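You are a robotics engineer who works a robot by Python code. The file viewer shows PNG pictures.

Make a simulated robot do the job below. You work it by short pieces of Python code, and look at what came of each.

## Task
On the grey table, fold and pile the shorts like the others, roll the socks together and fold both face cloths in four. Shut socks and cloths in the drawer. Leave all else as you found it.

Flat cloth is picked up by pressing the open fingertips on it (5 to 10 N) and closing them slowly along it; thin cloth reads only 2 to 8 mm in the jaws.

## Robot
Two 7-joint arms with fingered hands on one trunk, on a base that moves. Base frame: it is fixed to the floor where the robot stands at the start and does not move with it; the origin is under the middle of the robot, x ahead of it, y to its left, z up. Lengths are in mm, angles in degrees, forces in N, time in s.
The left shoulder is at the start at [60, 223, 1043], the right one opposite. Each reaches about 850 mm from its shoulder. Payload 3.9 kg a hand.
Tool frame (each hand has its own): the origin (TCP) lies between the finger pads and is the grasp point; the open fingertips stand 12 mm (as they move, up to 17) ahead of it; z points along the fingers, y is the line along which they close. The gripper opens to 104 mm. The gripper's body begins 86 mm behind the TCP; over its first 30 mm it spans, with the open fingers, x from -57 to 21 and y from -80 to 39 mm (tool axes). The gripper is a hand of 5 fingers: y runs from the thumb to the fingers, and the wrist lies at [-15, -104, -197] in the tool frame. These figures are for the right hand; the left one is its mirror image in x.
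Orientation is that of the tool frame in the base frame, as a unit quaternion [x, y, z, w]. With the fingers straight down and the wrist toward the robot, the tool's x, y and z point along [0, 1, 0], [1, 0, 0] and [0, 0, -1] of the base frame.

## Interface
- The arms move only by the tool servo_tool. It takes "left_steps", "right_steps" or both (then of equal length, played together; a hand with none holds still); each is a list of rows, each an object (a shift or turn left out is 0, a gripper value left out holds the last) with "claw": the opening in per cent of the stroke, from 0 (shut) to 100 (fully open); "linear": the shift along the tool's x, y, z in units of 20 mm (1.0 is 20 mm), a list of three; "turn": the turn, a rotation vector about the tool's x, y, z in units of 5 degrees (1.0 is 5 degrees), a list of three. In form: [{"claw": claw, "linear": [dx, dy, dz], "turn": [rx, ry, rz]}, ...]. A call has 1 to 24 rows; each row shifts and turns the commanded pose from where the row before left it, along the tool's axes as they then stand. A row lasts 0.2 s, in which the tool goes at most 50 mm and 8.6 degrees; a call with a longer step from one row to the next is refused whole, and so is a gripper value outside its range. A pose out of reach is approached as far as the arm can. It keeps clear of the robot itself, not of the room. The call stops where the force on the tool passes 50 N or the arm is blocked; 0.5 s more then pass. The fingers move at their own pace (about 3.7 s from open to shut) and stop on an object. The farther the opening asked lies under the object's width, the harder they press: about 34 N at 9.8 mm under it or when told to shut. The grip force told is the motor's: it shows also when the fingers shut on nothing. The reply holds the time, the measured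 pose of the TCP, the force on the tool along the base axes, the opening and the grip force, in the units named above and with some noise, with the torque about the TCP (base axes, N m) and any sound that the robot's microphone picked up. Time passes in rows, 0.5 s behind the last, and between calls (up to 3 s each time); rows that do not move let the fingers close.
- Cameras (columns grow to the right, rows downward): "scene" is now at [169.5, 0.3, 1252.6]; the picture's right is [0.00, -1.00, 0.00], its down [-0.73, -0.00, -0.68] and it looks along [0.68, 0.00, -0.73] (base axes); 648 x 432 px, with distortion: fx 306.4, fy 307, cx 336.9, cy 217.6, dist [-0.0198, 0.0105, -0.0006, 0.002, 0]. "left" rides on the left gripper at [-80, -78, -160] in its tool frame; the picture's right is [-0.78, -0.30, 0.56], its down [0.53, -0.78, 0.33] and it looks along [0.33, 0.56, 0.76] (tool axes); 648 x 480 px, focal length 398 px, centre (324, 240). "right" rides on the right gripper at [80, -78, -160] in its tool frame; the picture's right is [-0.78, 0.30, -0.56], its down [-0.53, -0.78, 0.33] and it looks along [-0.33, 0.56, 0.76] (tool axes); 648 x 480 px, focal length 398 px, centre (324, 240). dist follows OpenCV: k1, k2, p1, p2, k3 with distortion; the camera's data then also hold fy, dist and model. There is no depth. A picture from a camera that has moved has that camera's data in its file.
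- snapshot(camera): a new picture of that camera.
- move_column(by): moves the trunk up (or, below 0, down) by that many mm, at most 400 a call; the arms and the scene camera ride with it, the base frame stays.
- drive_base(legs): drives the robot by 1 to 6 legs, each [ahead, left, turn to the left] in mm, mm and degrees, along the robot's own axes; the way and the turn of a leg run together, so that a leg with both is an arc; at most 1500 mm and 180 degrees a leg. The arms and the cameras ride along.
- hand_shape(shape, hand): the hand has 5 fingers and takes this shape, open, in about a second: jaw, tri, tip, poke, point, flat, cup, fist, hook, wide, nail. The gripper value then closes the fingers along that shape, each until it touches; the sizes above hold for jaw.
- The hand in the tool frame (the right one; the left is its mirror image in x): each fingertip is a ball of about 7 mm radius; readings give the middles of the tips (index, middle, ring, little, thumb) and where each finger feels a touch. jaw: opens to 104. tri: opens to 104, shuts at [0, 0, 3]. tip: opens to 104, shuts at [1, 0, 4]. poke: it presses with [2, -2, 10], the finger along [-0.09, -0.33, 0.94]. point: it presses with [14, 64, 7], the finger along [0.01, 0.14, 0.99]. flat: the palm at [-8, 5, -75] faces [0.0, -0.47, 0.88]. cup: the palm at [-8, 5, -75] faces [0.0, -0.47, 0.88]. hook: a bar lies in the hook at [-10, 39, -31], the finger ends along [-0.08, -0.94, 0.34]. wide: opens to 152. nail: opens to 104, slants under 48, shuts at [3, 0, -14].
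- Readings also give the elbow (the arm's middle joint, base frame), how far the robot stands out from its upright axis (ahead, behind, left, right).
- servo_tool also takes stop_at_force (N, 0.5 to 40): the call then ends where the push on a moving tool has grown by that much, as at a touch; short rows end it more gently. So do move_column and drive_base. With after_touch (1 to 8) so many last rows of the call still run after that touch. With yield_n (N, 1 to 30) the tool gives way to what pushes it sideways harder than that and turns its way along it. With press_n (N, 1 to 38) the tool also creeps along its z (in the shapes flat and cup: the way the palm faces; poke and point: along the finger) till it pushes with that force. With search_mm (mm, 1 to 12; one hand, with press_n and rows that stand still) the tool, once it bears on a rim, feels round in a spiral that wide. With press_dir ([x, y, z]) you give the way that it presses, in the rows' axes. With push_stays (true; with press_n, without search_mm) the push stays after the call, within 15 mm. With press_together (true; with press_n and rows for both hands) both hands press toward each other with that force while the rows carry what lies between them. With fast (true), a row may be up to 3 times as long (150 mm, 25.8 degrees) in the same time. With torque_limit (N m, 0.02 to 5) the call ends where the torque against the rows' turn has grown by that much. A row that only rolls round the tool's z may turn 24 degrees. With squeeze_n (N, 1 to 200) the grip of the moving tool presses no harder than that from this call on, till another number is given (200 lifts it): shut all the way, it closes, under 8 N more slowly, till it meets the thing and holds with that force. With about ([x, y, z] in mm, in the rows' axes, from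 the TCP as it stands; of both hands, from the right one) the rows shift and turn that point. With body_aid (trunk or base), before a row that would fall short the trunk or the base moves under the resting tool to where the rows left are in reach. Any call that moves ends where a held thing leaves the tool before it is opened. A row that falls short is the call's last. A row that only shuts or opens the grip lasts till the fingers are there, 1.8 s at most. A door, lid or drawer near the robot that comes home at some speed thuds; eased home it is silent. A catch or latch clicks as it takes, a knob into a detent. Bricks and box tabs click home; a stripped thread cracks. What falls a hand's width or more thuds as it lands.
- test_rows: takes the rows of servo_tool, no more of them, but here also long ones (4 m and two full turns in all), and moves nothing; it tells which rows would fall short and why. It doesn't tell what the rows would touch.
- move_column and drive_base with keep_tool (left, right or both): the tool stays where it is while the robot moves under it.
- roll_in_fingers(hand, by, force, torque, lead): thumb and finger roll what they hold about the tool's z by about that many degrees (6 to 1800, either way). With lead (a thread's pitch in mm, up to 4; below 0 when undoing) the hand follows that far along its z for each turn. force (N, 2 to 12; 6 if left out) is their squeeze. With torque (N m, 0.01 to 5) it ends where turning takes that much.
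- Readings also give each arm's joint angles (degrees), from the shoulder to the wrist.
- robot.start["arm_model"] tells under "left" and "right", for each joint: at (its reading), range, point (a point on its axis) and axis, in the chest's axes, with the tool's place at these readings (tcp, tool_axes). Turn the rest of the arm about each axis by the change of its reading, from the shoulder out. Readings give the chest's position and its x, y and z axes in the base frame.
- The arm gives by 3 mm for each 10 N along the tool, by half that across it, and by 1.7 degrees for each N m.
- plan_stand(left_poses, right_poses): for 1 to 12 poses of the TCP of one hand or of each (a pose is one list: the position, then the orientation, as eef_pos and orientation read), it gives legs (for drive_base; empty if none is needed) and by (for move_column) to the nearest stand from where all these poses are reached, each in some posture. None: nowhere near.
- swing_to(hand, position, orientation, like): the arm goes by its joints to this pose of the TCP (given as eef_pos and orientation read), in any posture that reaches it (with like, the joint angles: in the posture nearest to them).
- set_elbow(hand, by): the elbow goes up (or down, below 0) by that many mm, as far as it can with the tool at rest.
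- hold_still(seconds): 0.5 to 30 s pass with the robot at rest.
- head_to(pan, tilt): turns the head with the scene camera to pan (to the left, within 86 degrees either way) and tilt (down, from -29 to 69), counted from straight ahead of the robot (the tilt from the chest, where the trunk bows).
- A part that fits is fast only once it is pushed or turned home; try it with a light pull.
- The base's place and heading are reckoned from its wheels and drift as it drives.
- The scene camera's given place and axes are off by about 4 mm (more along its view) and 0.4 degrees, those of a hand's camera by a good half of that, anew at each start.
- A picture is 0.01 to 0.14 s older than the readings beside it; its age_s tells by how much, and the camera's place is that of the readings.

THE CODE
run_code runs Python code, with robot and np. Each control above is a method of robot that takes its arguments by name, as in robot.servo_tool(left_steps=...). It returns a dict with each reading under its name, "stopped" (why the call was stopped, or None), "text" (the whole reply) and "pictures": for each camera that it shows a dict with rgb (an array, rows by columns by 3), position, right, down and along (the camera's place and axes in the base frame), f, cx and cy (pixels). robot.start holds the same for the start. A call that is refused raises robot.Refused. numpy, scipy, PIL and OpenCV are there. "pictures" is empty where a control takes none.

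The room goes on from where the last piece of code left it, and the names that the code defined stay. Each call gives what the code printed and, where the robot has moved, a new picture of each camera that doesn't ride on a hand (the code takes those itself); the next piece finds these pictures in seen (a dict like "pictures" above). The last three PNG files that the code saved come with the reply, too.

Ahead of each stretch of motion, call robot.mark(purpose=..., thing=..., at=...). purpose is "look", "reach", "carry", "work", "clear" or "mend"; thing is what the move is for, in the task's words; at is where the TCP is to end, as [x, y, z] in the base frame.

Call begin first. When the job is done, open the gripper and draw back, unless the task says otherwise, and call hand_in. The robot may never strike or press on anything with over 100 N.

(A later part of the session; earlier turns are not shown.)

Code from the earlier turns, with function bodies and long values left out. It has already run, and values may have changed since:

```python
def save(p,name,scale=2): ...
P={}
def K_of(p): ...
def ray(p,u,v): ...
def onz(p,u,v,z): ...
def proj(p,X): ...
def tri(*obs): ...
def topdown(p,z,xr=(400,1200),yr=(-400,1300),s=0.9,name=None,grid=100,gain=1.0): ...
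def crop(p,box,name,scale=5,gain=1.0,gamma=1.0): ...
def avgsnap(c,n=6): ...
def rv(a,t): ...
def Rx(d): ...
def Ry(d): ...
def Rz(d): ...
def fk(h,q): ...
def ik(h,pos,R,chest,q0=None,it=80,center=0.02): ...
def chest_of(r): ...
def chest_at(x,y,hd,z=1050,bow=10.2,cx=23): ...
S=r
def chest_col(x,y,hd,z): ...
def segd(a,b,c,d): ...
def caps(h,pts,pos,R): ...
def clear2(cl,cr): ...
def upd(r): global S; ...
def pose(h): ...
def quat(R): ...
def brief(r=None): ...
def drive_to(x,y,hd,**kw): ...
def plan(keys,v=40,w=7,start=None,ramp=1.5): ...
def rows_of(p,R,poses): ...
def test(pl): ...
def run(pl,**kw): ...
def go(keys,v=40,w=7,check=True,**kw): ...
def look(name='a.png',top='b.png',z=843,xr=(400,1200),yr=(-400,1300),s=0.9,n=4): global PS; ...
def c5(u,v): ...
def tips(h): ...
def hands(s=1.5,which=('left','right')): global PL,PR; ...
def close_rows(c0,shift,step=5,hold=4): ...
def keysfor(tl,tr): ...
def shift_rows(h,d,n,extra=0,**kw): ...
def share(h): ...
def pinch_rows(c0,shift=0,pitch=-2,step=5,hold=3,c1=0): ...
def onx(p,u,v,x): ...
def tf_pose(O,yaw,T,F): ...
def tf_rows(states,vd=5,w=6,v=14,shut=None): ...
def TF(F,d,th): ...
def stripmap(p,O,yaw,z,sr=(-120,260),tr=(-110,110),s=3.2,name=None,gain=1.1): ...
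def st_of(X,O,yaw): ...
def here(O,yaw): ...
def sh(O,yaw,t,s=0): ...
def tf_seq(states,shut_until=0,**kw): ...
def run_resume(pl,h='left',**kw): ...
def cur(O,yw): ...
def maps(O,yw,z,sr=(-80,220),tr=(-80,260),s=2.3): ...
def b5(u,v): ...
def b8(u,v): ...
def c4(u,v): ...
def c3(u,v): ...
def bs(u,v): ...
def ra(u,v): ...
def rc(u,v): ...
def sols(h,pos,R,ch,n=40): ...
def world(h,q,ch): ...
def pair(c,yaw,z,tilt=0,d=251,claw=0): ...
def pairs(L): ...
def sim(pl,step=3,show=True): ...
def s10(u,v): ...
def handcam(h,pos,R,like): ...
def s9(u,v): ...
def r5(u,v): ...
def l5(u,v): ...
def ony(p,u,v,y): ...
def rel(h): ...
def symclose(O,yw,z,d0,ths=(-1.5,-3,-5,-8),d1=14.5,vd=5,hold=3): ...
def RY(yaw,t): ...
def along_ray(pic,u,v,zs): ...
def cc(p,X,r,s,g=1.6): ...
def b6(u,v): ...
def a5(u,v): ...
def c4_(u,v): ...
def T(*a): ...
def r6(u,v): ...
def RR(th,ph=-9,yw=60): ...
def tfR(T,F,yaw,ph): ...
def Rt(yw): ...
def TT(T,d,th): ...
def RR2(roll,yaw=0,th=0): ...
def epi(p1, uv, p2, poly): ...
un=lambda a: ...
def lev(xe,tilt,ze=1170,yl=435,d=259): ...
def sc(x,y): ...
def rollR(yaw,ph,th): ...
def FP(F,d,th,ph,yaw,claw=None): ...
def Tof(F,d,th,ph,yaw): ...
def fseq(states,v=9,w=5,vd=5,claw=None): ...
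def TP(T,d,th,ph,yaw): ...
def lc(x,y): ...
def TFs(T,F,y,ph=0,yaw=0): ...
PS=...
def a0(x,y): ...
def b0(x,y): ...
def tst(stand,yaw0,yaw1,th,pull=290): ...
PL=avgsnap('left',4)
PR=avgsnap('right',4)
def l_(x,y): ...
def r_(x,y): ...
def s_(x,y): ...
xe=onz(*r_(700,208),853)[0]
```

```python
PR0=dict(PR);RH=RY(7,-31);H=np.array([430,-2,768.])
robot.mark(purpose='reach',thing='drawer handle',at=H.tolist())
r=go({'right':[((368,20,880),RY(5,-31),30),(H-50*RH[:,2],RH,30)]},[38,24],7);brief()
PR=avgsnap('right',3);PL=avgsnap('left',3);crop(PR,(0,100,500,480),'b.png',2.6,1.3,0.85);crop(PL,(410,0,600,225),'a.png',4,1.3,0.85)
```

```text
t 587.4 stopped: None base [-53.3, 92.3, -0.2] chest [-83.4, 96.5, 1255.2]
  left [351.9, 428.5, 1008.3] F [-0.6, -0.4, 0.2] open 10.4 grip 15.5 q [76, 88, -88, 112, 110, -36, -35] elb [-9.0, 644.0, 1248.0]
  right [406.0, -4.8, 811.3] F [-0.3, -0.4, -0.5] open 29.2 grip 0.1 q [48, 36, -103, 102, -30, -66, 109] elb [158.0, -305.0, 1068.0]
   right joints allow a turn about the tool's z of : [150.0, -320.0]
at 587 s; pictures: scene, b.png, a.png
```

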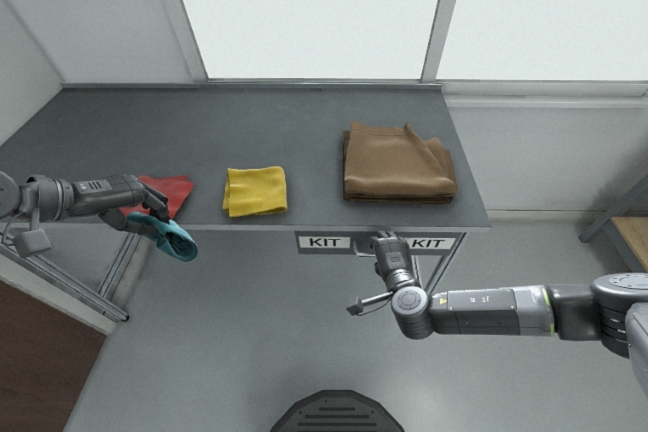

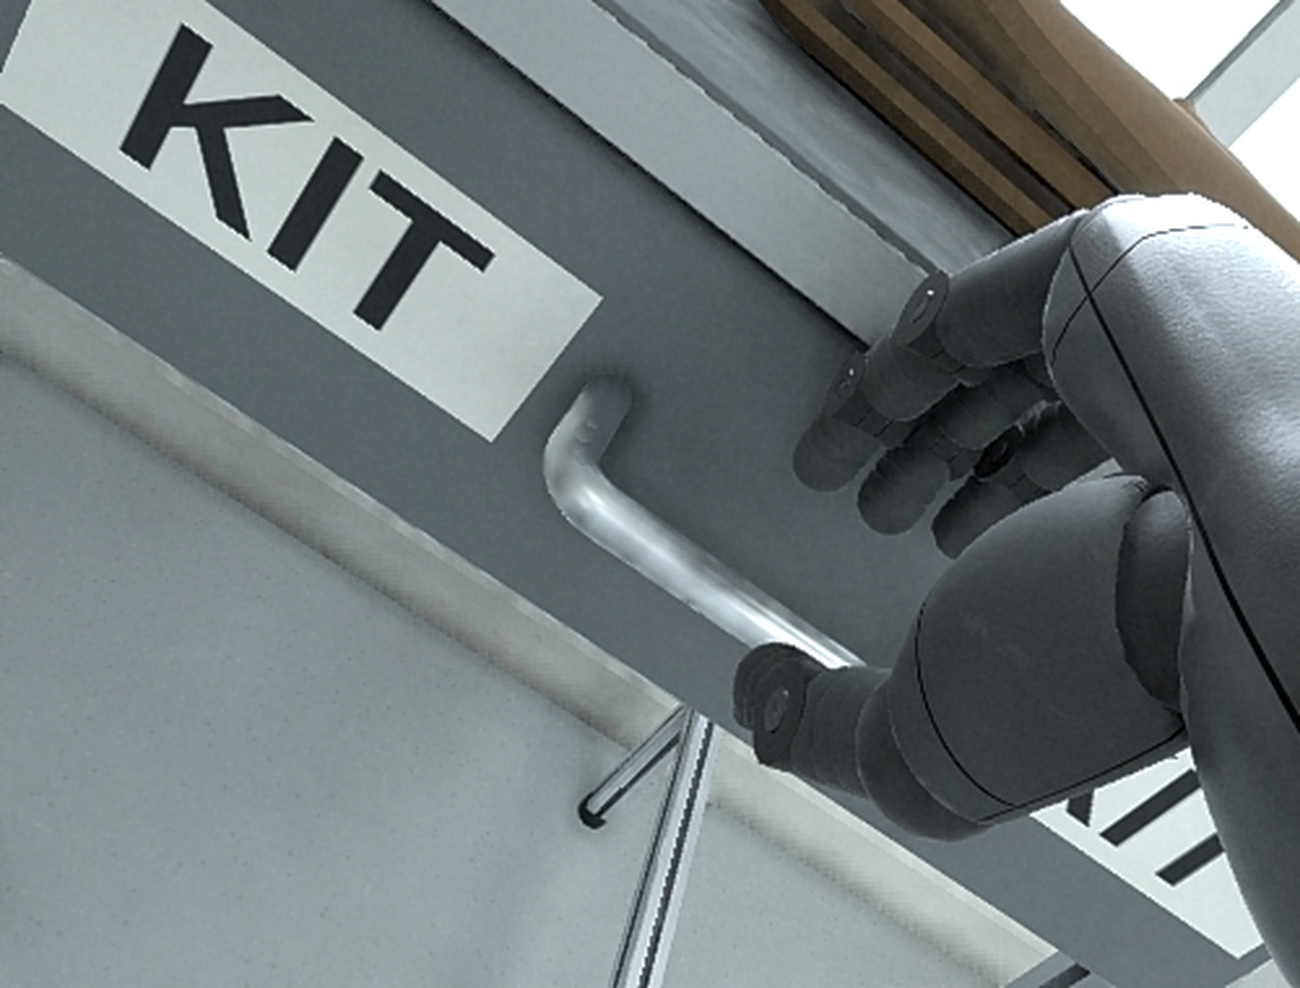

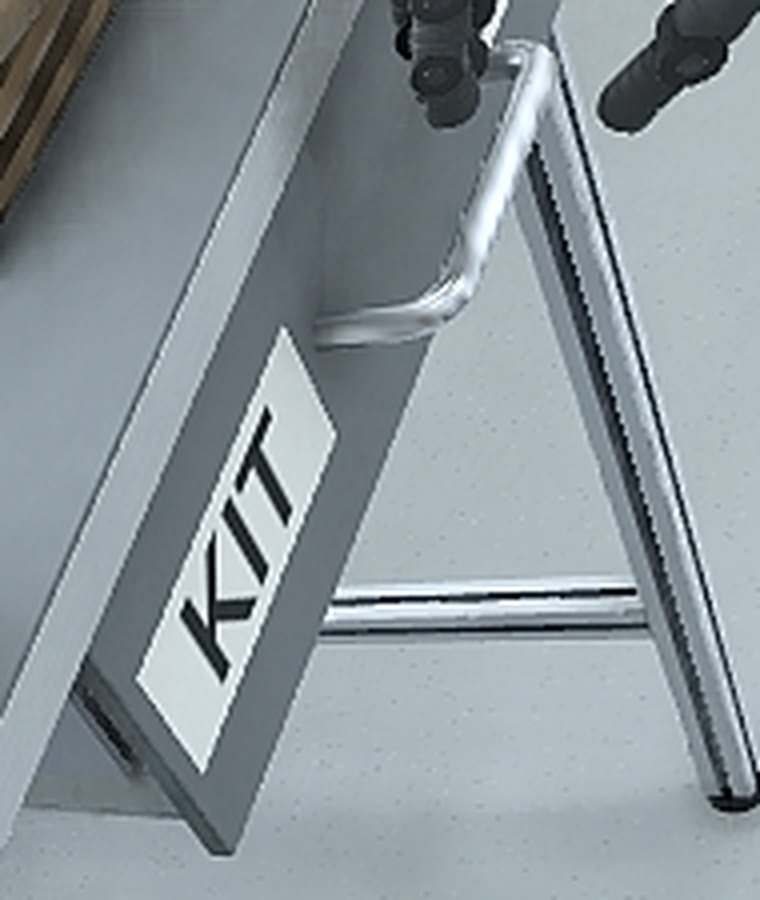

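```python
def r0(x,y): return (PR0,x/3.5-.35,240+y/3.5-.35)
def r1(x,y): return (PR,x/2.6-.3,100+y/2.6-.3)
def l1(x,y): return (PL,410+x/4-.4,y/4-.4)
for nm,o in [('labTR',(r0(806,455),r1(603,296))),('labBR',(r0(696,568),r1(492,443))),('baseL',(r0(808,525),r1(607,394))),('bendL',(r0(800,682),r1(580,492)))]:
    print(nm,tri(*o))
def plane(a,b):
    o,d1=ray(*a);_,d2=ray(*b);n=un(np.cross(d1,d2));return n,n@o
pls=[plane(r0(850,708),r0(1100,816)),plane(r1(630,535),r1(790,638)),plane(l1(470,265),l1(530,95))]
for idx in ((0,1),(1,2),(0,2),(0,1,2)):
    A=np.array([pls[i][0][[0,2]] for i in idx]);b=np.array([pls[i][1]-pls[i][0][1]*0 for i in idx]);print(idx,np.linalg.lstsq(A,b,rcond=None)[0].round(1))
t=tips('right');print(t,proj(PL,t[[0,4]]),l1(450,108)[1:],l1(625,108)[1:])
```

```text
labTR (array([471.4,  55.3, 794.7]), [0.1, 0.1])
labBR (array([471.6,  55.1, 742. ]), [0.4, 0.4])
baseL (array([472.4,  40.5, 772.6]), [0.6, 0.6])
bendL (array([430.6,  35.3, 774.5]), [0.7, 0.7])
(0, 1) [427.8 775.8]
(1, 2) [423.6 778.9]
(0, 2) [418.  789.5]
(0, 1, 2) [424.6 778.5]
[[426.5   3.7 819.6]
 [429.1 -13.6 819.7]
 [430.4 -29.5 823.6]
 [425.9 -44.8 834.5]
 [387.1  -7.4 796.4]] [[522.23766457  21.97405736]
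 [565.57168887  22.01029945]] (522.1, 26.6) (565.85, 26.6)
at 587 s; pictures: none, as the robot has not moved
```

```python
H=np.array([427,-3,774.]);G=H+7*RH[:,2]
pl=plan({'right':[(G,RH,30)]},14,5,ramp=1.2)
r=run(pl);brief();print(S.get('right_touch'))
if max(np.abs(S['right_force']))<6:
    r=upd(robot.servo_tool(right_steps=[{'claw':0}]*2,squeeze_n=35));brief();print(tips('right').round())
PR=avgsnap('right',3);PL=avgsnap('left',3);crop(PR,(100,150,500,480),'b.png',2.6,1.5,0.8);crop(PL,(440,0,620,140),'a.png',5,1.3,0.85)
```

```text
t 589.0 stopped: None base [-53.3, 92.3, -0.2] chest [-83.4, 96.7, 1255.4]
  left [352.0, 428.5, 1008.3] F [-0.8, -0.2, 0.1] open 10.4 grip 15.8 q [76, 88, -88, 112, 110, -36, -35] elb [-9.0, 644.0, 1248.0]
  right [430.1, -2.1, 767.7] F [-0.5, -0.3, 0.0] open 29.2 grip 0.1 q [47, 31, -103, 89, -33, -61, 115] elb [163.0, -280.0, 1053.0]
   right joints allow a turn about the tool's z of : [150.0, -320.0]
None
t 591.0 stopped: None base [-53.3, 92.3, -0.2] chest [-81.6, 96.4, 1255.4]
  left [353.0, 428.4, 1008.0] F [-0.6, -0.2, 0.2] open 10.4 grip 16.6 q [76, 88, -88, 112, 110, -36, -35] elb [-10.0, 644.0, 1249.0]
  right [431.8, -3.5, 763.6] F [5.0, 0.0, -1.7] open 0.7 grip 34.1 q [47, 31, -104, 88, -34, -60, 115] elb [163.0, -280.0, 1053.0]
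   left_mean force : [-0.69, -0.23, 0.14]
   right_mean force : [1.78, -0.1, -0.09]
   right_touch : [[7.9, 7.6, -4.6], [-7.2, 3.1, -4.4], [-28.2, 4.8, -8.0], [-43.0, 4.6, -13.1], [1.7, -0.7, -6.2]]
   right joints allow a turn about the tool's z of : [150.0, -320.0]
[[438.   5. 764.]
 [434. -12. 762.]
 [436. -31. 766.]
 [438. -46. 778.]
 [430.  -2. 762.]]
at 591 s; pictures: scene, b.png, a.png
```

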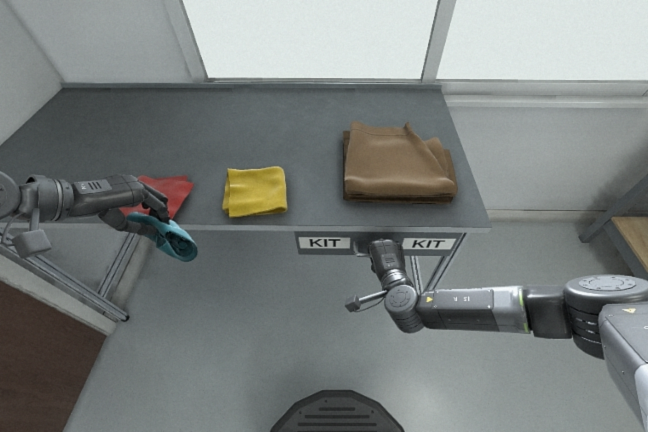

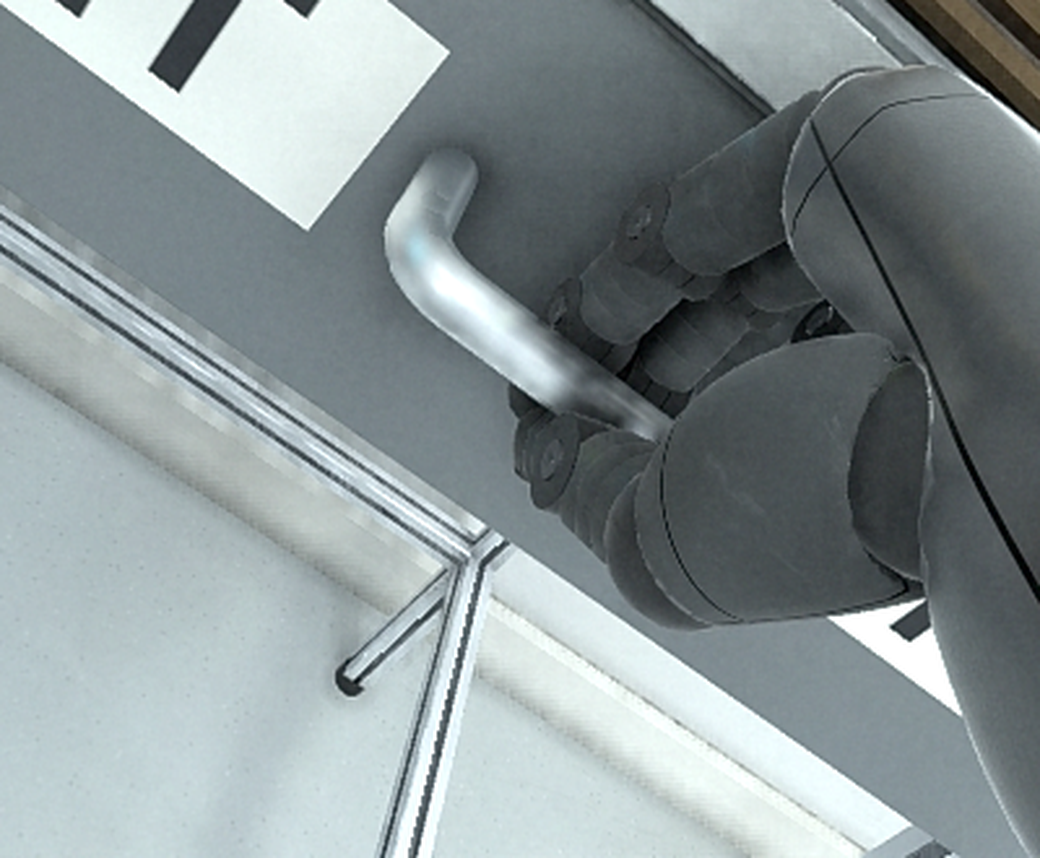

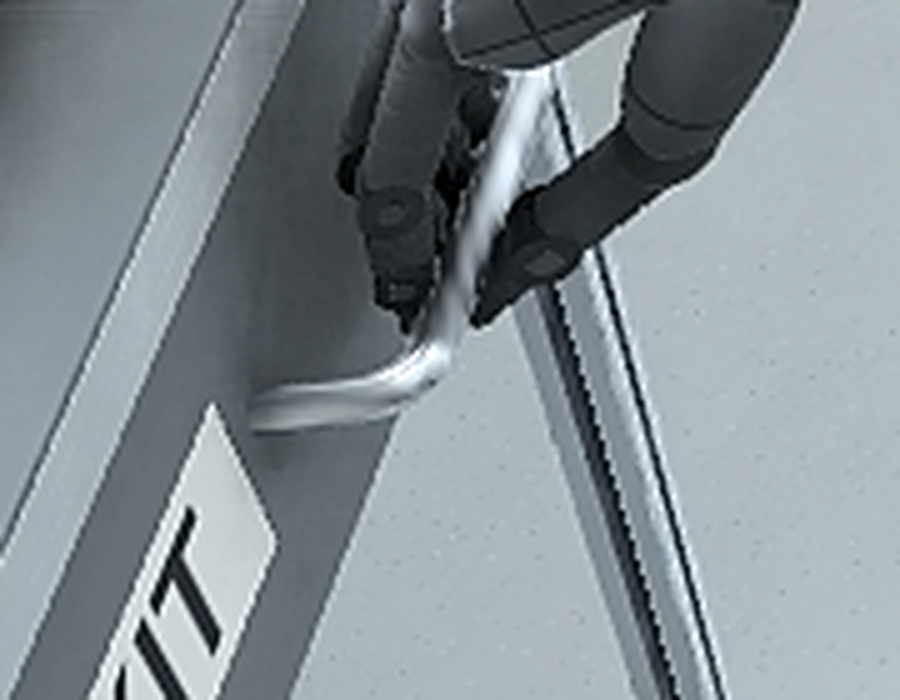

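```python
p,R=pose('right');dv=un([-1,0.02,0]);Hc=p.copy()
robot.mark(purpose='work',thing='drawer: pull open',at=(p+dv*280).round().tolist())
steps=[2,3,4,6,8,11,14,16,16,16,16,16,16,16,14,10,6]
r=upd(robot.servo_tool(right_steps=[{'linear':(R.T@dv*s/20).round(4).tolist()} for s in steps],yield_n=8));brief();print(S['right_moment'])
look('a.png',None)
```

```text
t 594.9 stopped: None base [-53.3, 92.3, -0.2] chest [-83.4, 95.9, 1255.4]
  left [351.9, 428.2, 1008.4] F [-0.7, 0.0, 0.1] open 10.4 grip 15.7 q [76, 88, -88, 112, 110, -36, -35] elb [-9.0, 644.0, 1248.0]
  right [240.9, 0.5, 763.3] F [2.8, -2.7, -2.5] open 0.0 grip 34.4 q [28, 37, -107, 109, -51, -81, 110] elb [77.0, -310.0, 1012.0]
   right_touch : [[7.0, 6.9, -5.7], [-8.9, 3.9, -5.1], [-28.3, 3.3, -9.1], [-44.2, 3.5, -11.4], [1.0, -0.7, -7.5]]
   right joints allow a turn about the tool's z of : [140.0, -120.0]
[-0.05, 0.03, 0.28]
at 595 s; pictures: scene, a.png
```

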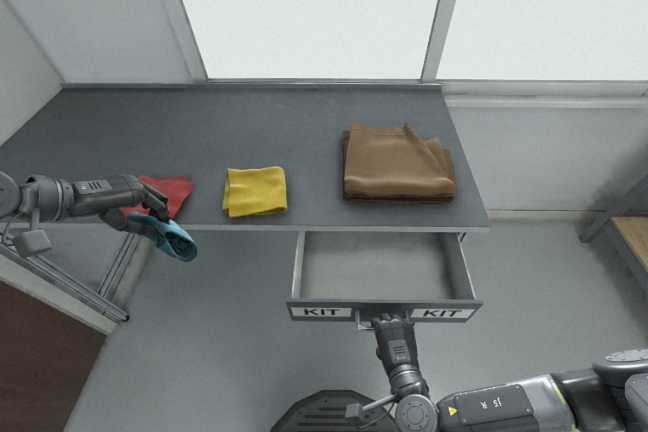

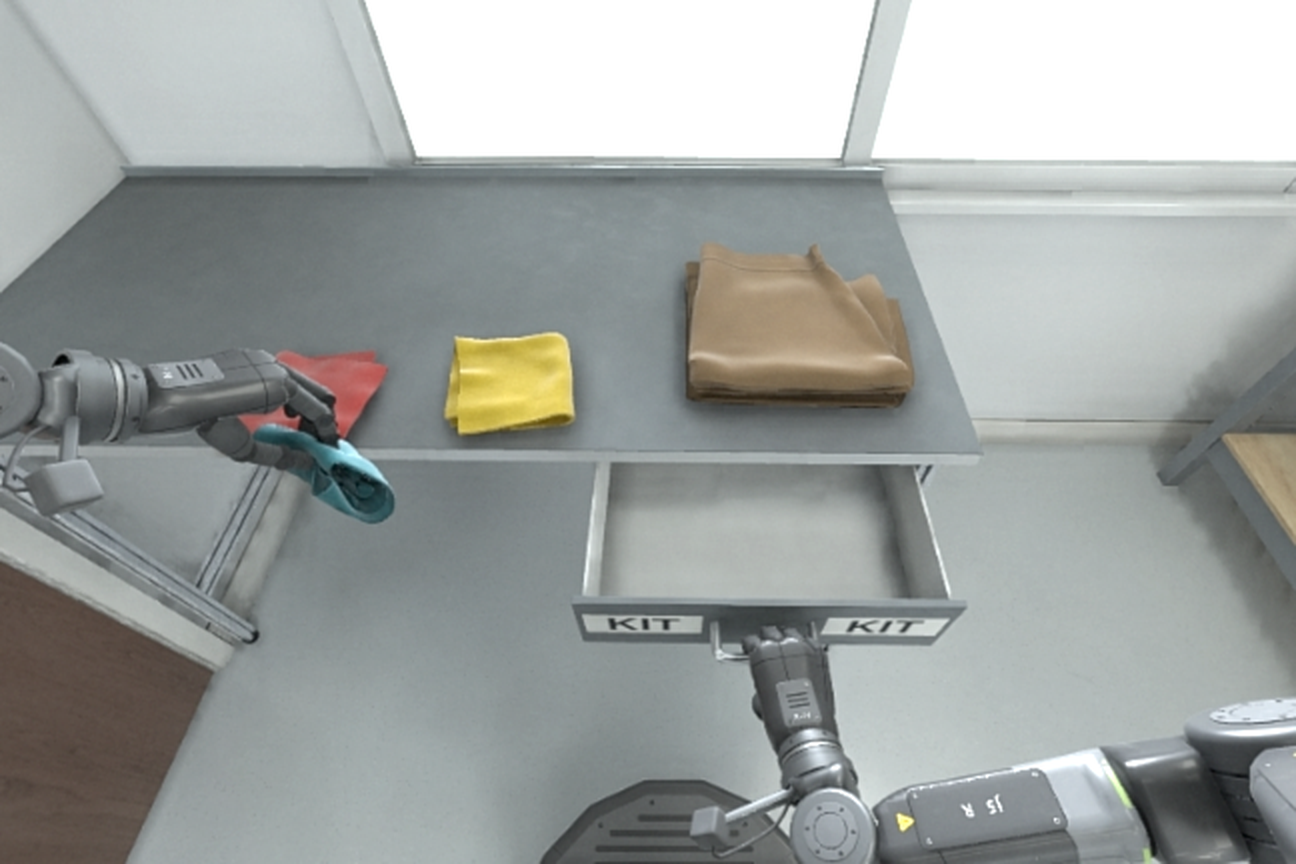

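```python
p,R=pose('right');dv=un([-1,0.005,0])
rws=[{'linear':(R.T@dv*9/20).round(4).tolist()} for s in range(10)]
t=robot.test_rows(right_steps=rws);print(t['text'][:200])
r=upd(robot.servo_tool(right_steps=rws,yield_n=8,stop_at_force=12));brief()
look('a.png',None);hands(1.3)
```

```text
right hand would fall short: row 10 (row 10: the arm would meet the robot's body; short by 3.0 mm and 0.0 degrees; no clear posture reaches the last pose from here; it does with the base 71.0 mm ahead
t 598.9 stopped: None base [-53.3, 92.3, -0.2] chest [-83.9, 96.0, 1255.4]
  left [351.5, 428.2, 1008.5] F [-0.7, -0.3, 0.3] open 10.4 grip 15.9 q [76, 88, -88, 112, 110, -36, -35] elb [-9.0, 644.0, 1248.0]
  right [153.1, 2.0, 763.3] F [2.7, -2.8, -3.5] open 0.0 grip 34.1 q [18, 37, -110, 112, -62, -89, 109] elb [31.0, -310.0, 994.0]
   right_touch : [[7.0, 6.3, -4.7], [-9.7, 3.3, -5.0], [-28.4, 4.5, -9.2], [-43.8, 4.2, -12.3], [0.6, -1.0, -7.2]]
   right hand out of reach, approached as far as the arm can : row 10 (row 10: the arm would meet the robot's body; short by 3.0 mm and 0.0 degrees)
   right joints allow a turn about the tool's z of : [0.0, -280.0]
at 599 s; pictures: scene, a.png, c.png
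```

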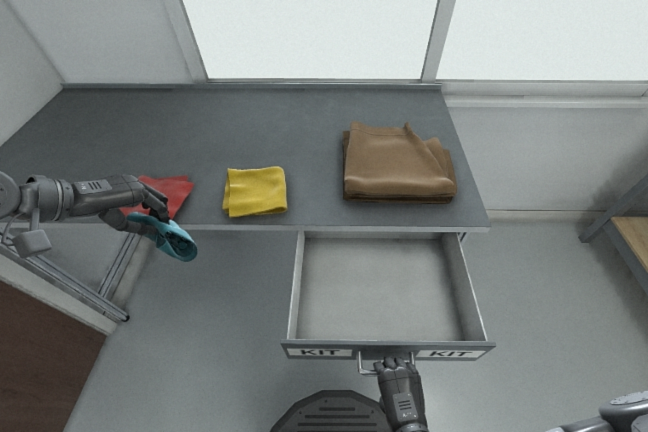

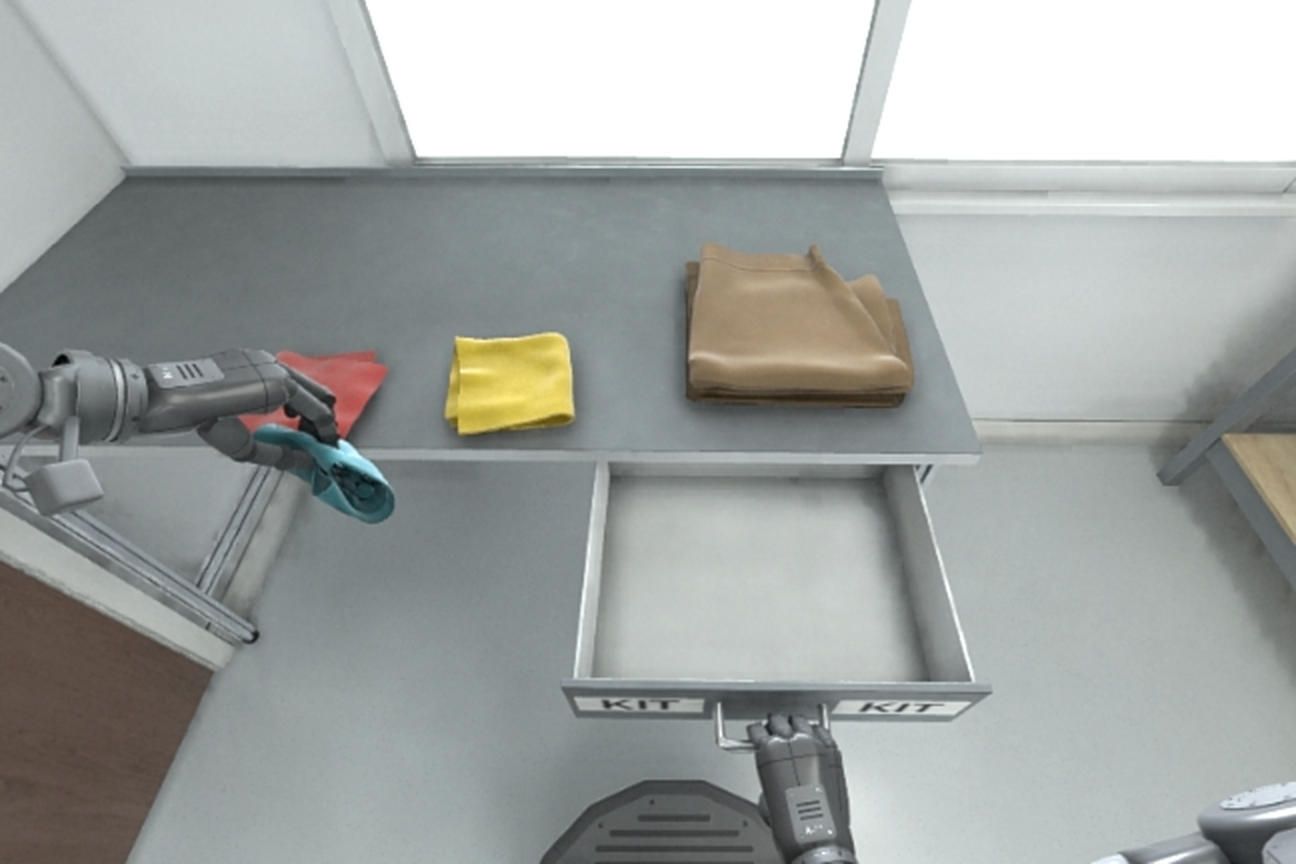

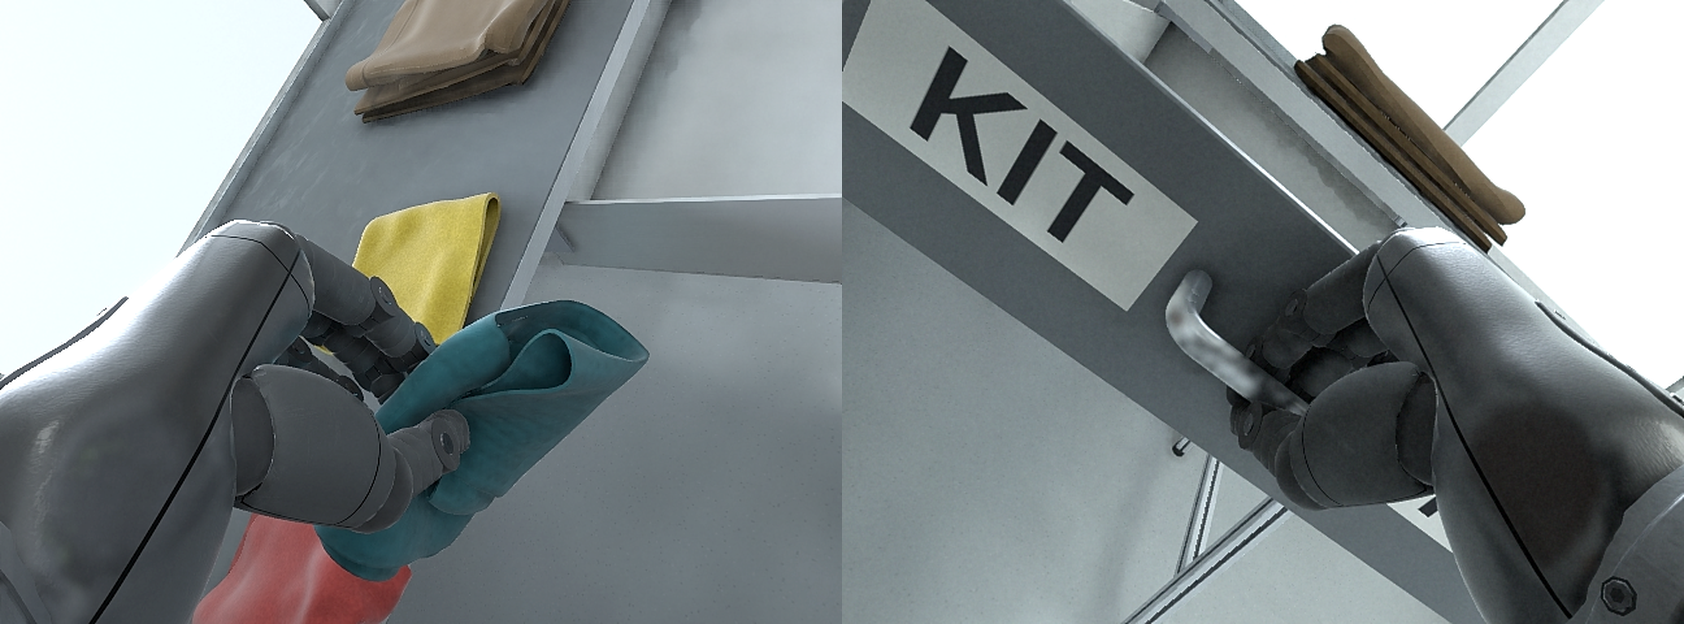

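```python
PL=avgsnap('left',4);PS=avgsnap('scene',6)
crop(PS,(270,220,510,370),'a.png',5.5,1.15,0.9);crop(PL,(400,0,648,240),'b.png',4,1.3,0.85)
```

```text
at 599 s; pictures: a.png, b.png
```

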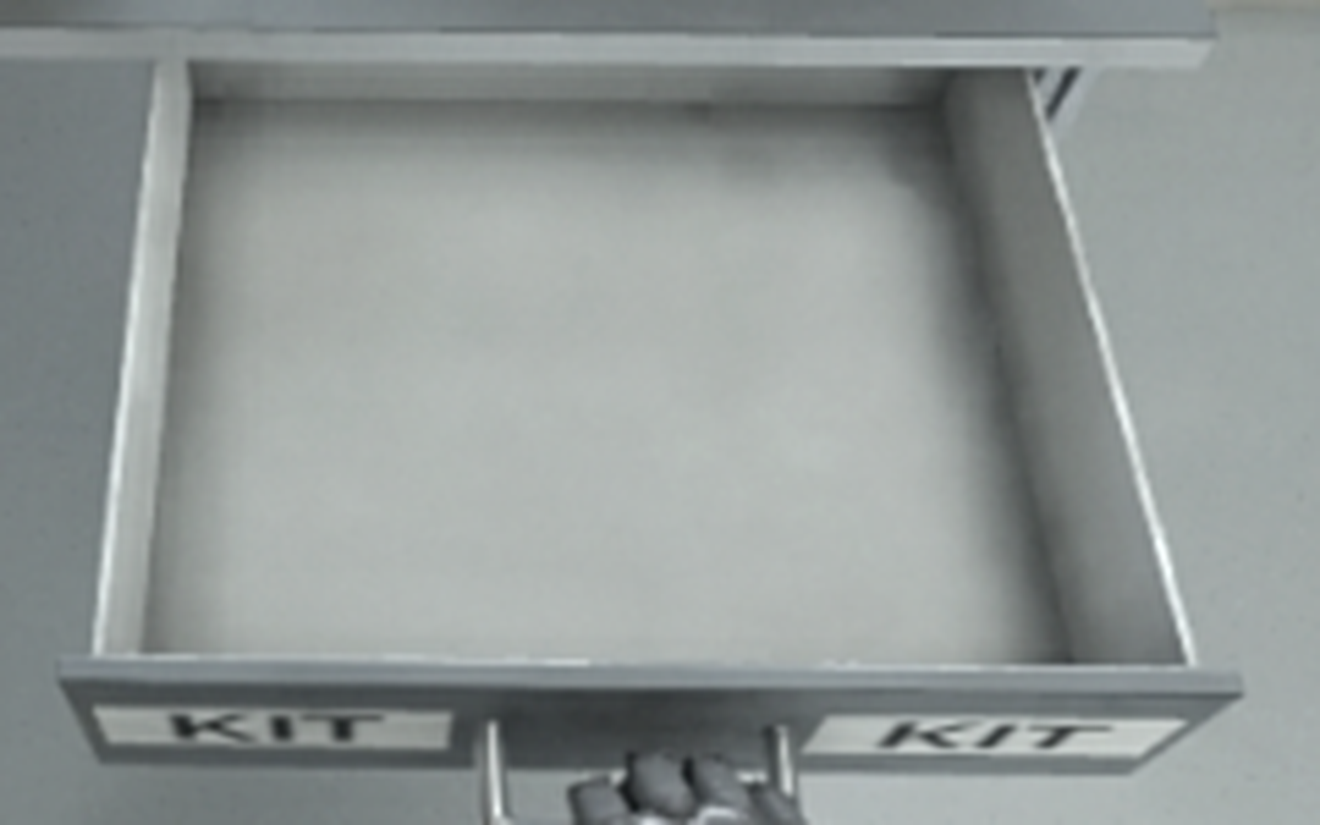

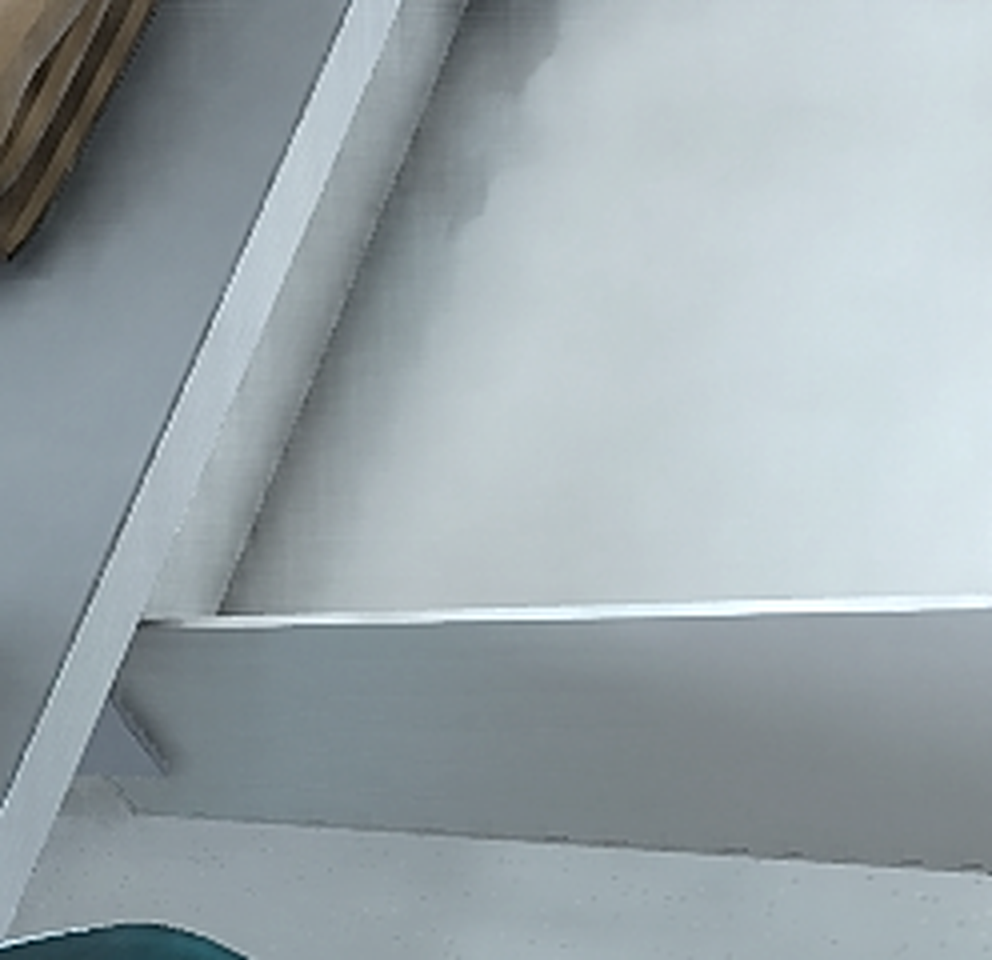

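```python
def s_(x,y): return (PS,270+x/5.5-.4,220+y/5.5-.4)
def l_(x,y): return (PL,400+x/4-.4,y/4-.4)
def line2(pa,pb,ax,val):
    A=np.array([pa[0],pb[0],np.eye(3)[ax]]);return np.linalg.solve(A,[pa[1],pb[1],val]).round(1)
rim=(plane(s_(156,70),s_(99,650)),plane(l_(200,622),l_(980,600)));print('left rim',line2(*rim,0,450),line2(*rim,0,250))
fl=(plane(s_(195,102),s_(940,106)),plane(l_(222,608),l_(466,5)));print('back floor line',line2(*fl,1,150),line2(*fl,1,-100))
zr=line2(*rim,0,350)[2]
for nm,uv in [('L rim near',(99,650)),('R rim far',(1033,75)),('R rim near',(1188,660)),('front TL',(58,675)),('front TR',(1241,690))]: print(nm,onz(*s_(*uv),zr).round(),onz(*s_(*uv),828).round())
for z in (705,715,725,735): print(z,[onz(*s_(*uv),z).round().tolist() for uv in [(193,102),(142,650),(942,107),(1072,660)]])
o,d=ray(*l_(600,845));print('outer bottom',o+d*(line2(*rim,0,400)[1]+3-o[1])/d[1])
```

```text
left rim [450.  192.9 817.2] [250.  194.7 816.7]
back floor line [357.2 150.  949.8] [ 349.8 -100.   956.6]
L rim near [202. 195. 817.] [199. 193. 828.]
R rim far [ 461. -215.  817.] [ 453. -210.  828.]
R rim near [ 197. -208.  817.] [ 194. -203.  828.]
front TL [194. 209. 817.] [190. 207. 828.]
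front TR [ 186. -224.  817.] [ 183. -219.  828.]
705 [[523.0, 188.0, 705.0], [236.0, 194.0, 705.0], [518.0, -215.0, 705.0], [230.0, -210.0, 705.0]]
715 [[516.0, 187.0, 715.0], [233.0, 192.0, 715.0], [511.0, -211.0, 715.0], [227.0, -206.0, 715.0]]
725 [[509.0, 186.0, 725.0], [230.0, 191.0, 725.0], [505.0, -207.0, 725.0], [224.0, -202.0, 725.0]]
735 [[503.0, 185.0, 735.0], [227.0, 190.0, 735.0], [498.0, -203.0, 735.0], [221.0, -198.0, 735.0]]
outer bottom [372.30457832 196.4        709.94360732]
at 599 s; pictures: none, as the robot has not moved
```

```python
for k in ('down','hi','s1','s2'): print(k,P[k]['position'],np.round(P[k]['along'],2))
print({k:v for k,v in robot.start.items() if k in ('chest position','chest axes','stands out','trunk travel left (down, up)','left_eef_pos','left_elbow')})
crop(P['down'],(0,0,648,432),'a.png',2,1.3,0.8)
```

```text
down [1.3080e+02 4.0000e-01 1.2173e+03] [ 0.19  0.   -0.98]
hi [  68.3   27.5 1462.4] [ 0.63  0.23 -0.75]
s1 [ 404.8  521.5 1453.1] [ 0.57  0.   -0.82]
s2 [ 404.4  367.9 1455.4] [ 0.57  0.01 -0.82]
{'left_eef_pos': [510.4, 250.9, 883.9], 'left_elbow': [242.0, 472.0, 931.0], 'trunk travel left (down, up)': [-169.0, 223.0], 'stands out': [590.0, 430.0, 550.0, 530.0], 'chest position': [23.0, 0.3, 1049.9], 'chest axes': [[0.984, -0.0001, -0.178], [0.0, 1.0, -0.0003], [0.178, 0.0002, 0.984]]}
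at 599 s; pictures: a.png
```

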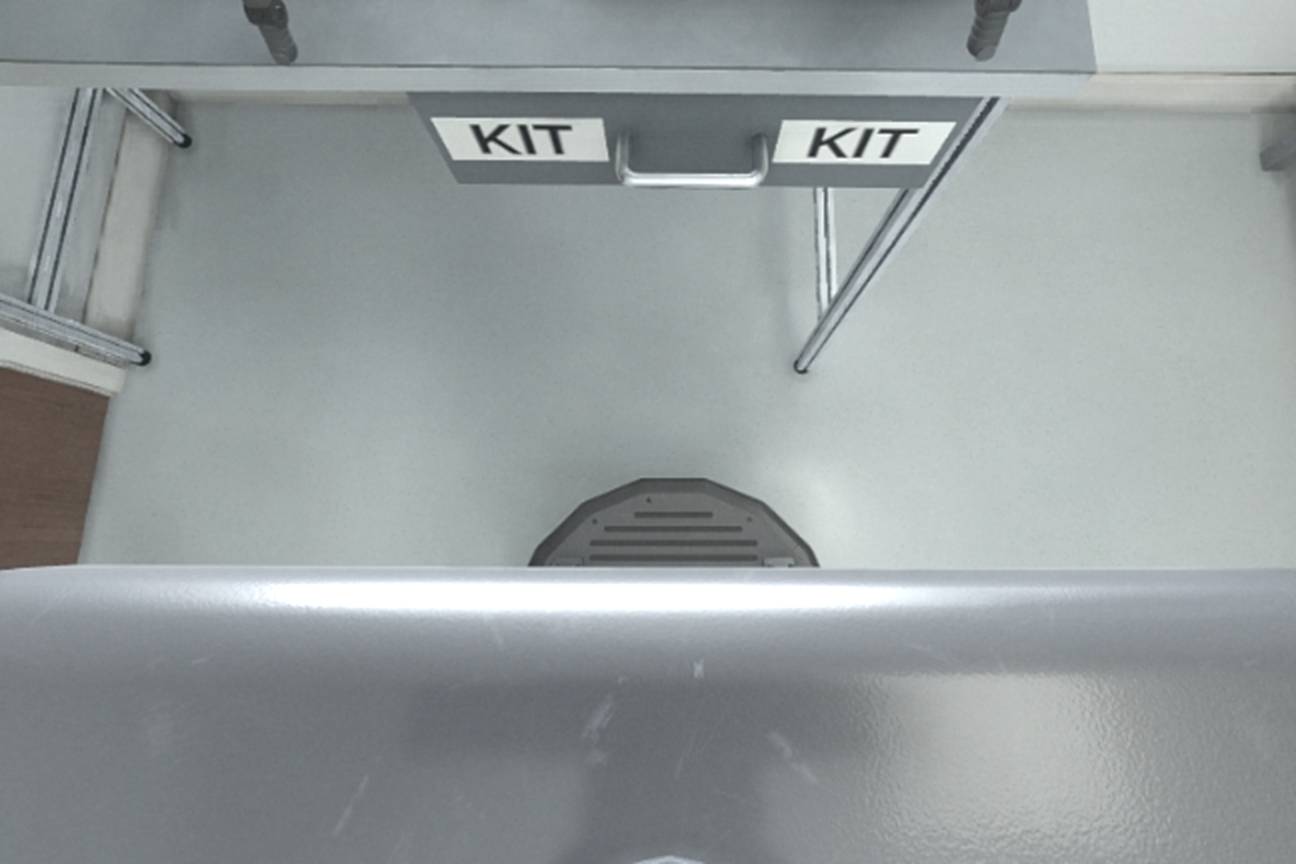

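```python
p,R=pose('right');pl_,Rl=pose('left')
RP=RY(55,-20)
rowsR=[(p,R,c) for c in (8,16,24,32,38)]+[(p+[0,-1,5],R,38),(p+[0,-3,16],R,38),(p+[0,-8,32],R,38)]
K={'right':[((160,-60,850),RY(15,-27),38),((200,-220,960),RY(40,-22),38),((250,-330,1075),RP,38)],
   'left':[((365,330,1008),RY(-38,-12),0),((385,150,1005),RY(-18,-18),0),((400,-20,1000),RY(-3,-24),0)]}
p2=plan(K,[26,40,40],7,start={'right':rowsR[-1][:2],'left':(pl_,Rl)},ramp=1.5)
pl={'right':rowsR+p2['right'],'left':[(pl_,Rl,0)]*len(rowsR)+p2['left']}
print(len(pl['left']),test(pl));sim(pl,3)
```

```text
23 {'right hand would fall short': "row 6, 7, 8, 9, 10, 11, 12, 13 (row 6: the arm would meet the robot's body; short by 5.0 mm and 0.0 degrees; another posture of the arm reaches the last pose; with body_aid the robot looks for a place from which the rows are in reach)"}
0 l e0 q[75, 88, -88, 112, 110, -36, -35] elb[-10, 645, 1247] wr[267, 537, 1185] | r e0 q[16, 37, -107, 112, -62, -87, 108] elb[20, -312, 993] wr[-34, -37, 879] gap 330
3 l e0 q[73, 88, -86, 112, 110, -36, -35] elb[-10, 645, 1247] wr[267, 537, 1185] | r e0 q[10, 39, -100, 112, -65, -82, 106] elb[-5, -317, 991] wr[-34, -37, 879] gap 330
6 l e0 q[71, 87, -84, 112, 110, -36, -35] elb[-10, 645, 1247] wr[267, 537, 1185] | r e0 q[6, 41, -94, 115, -67, -80, 102] elb[-24, -325, 995] wr[-34, -40, 895] gap 330
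9 l e0 q[70, 85, -83, 117, 97, -33, -19] elb[3, 643, 1241] wr[264, 501, 1183] | r e0 q[4, 48, -90, 125, -65, -75, 98] elb[-33, -357, 1022] wr[-28, -68, 933] gap 330
12 l e0 q[69, 76, -82, 125, 60, -35, 24] elb[51, 631, 1222] wr[259, 414, 1178] | r e0 q[6, 65, -87, 137, -60, -63, 98] elb[-32, -417, 1102] wr[-8, -137, 987] gap 330
15 l e0 q[63, 56, -78, 130, 27, -59, 61] elb[138, 576, 1167] wr[244, 292, 1167] | r e0 q[14, 97, -80, 139, -71, -31, 126] elb[-51, -455, 1277] wr[42, -267, 1058] gap 330
18 l e0 q[60, 29, -80, 123, 11, -84, 74] elb[214, 461, 1113] wr[233, 161, 1155] | r e17 q[-47, 145, -45, 129, -95, -73, 170] elb[153, -328, 1421] wr[90, -373, 1128] gap 266
21 l e0 q[59, 4, -83, 104, 0, -97, 81] elb[239, 319, 1090] wr[226, 20, 1139] | r e96 q[-44, 145, -56, 116, -107, -86, 170] elb[140, -330, 1434] wr[93, -455, 1162] gap 187
22 l e0 q[59, 1, -83, 101, -1, -98, 82] elb[238, 303, 1089] wr[225, 4, 1138] | r e105 q[-45, 145, -57, 114, -107, -89, 170] elb[142, -330, 1432] wr[92, -465, 1165] gap 180
at 599 s; pictures: scene
```

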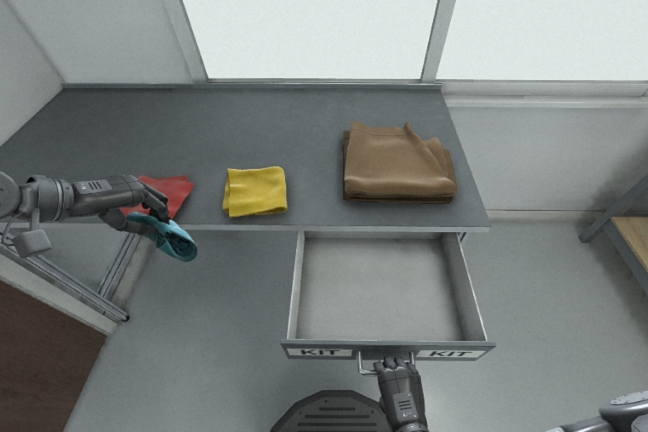

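```python
def mk(rr):
    rowsR=[(p,R,c) for c in (8,16,24,32)]+[(p+[0,-1,2],RR2(1.5*rr,8,-30.5),38),(p+[0,-3,9],RR2(4*rr,9,-29),38),(p+[0,-6,22],RR2(8*rr,10,-27),38),(p+[1,-12,42],RR2(13*rr,11,-24),38)]
    K={'right':[((172,-60,868),RR2(22*rr,14,-16),38),((275,-200,965),RR2(20,18,-12),38),((370,-335,1060),RR2(15,22,-12),38)],
       'left':[((365,330,1008),RY(-38,-12),0),((385,170,1005),RY(-18,-18),0),((400,20,1000),RY(-3,-24),0)]}
    p2=plan(K,[30,42,42],7,start={'right':rowsR[-1][:2],'left':(pl_,Rl)},ramp=1.2)
    return {'right':rowsR+p2['right'],'left':[(pl_,Rl,0)]*len(rowsR)+p2['left']}
for rr in (1,1.3):
    pl=mk(rr);print(len(pl['left']),test(pl))
pl=mk(1);sim(pl,3)
```

```text
22 every row is in reach
22 every row is in reach
0 l e0 q[75, 88, -88, 112, 110, -36, -35] elb[-10, 645, 1247] wr[267, 537, 1185] | r e0 q[16, 37, -107, 112, -62, -87, 108] elb[20, -312, 993] wr[-34, -37, 879] gap 330
3 l e0 q[73, 88, -86, 112, 110, -36, -35] elb[-10, 645, 1247] wr[267, 537, 1185] | r e0 q[10, 39, -100, 112, -65, -82, 106] elb[-5, -317, 991] wr[-34, -37, 879] gap 330
6 l e0 q[71, 87, -84, 112, 110, -36, -35] elb[-10, 645, 1247] wr[267, 537, 1185] | r e0 q[8, 46, -95, 120, -63, -72, 109] elb[-15, -351, 1018] wr[-21, -68, 910] gap 330
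9 l e0 q[70, 84, -83, 118, 93, -33, -15] elb[7, 642, 1240] wr[264, 492, 1183] | r e0 q[11, 60, -90, 132, -52, -59, 112] elb[-15, -401, 1078] wr[8, -119, 969] gap 330
12 l e0 q[68, 71, -82, 127, 47, -40, 39] elb[73, 622, 1211] wr[254, 382, 1175] | r e0 q[20, 81, -82, 140, -36, -37, 116] elb[-23, -448, 1191] wr[63, -201, 1040] gap 330
15 l e0 q[62, 50, -79, 130, 22, -66, 66] elb[156, 557, 1154] wr[240, 266, 1164] | r e0 q[24, 96, -65, 133, 5, -11, 92] elb[-48, -455, 1273] wr[141, -290, 1103] gap 299
18 l e0 q[60, 26, -81, 122, 8, -87, 76] elb[220, 444, 1107] wr[230, 144, 1150] | r e0 q[-14, 116, -25, 116, 38, 14, 75] elb[2, -425, 1384] wr[208, -375, 1169] gap 255
21 l e0 q[59, 8, -83, 108, -1, -98, 81] elb[236, 343, 1088] wr[225, 44, 1138] | r e0 q[-22, 127, -22, 99, 34, 32, 86] elb[40, -395, 1425] wr[259, -443, 1221] gap 230
at 599 s; pictures: scene
```

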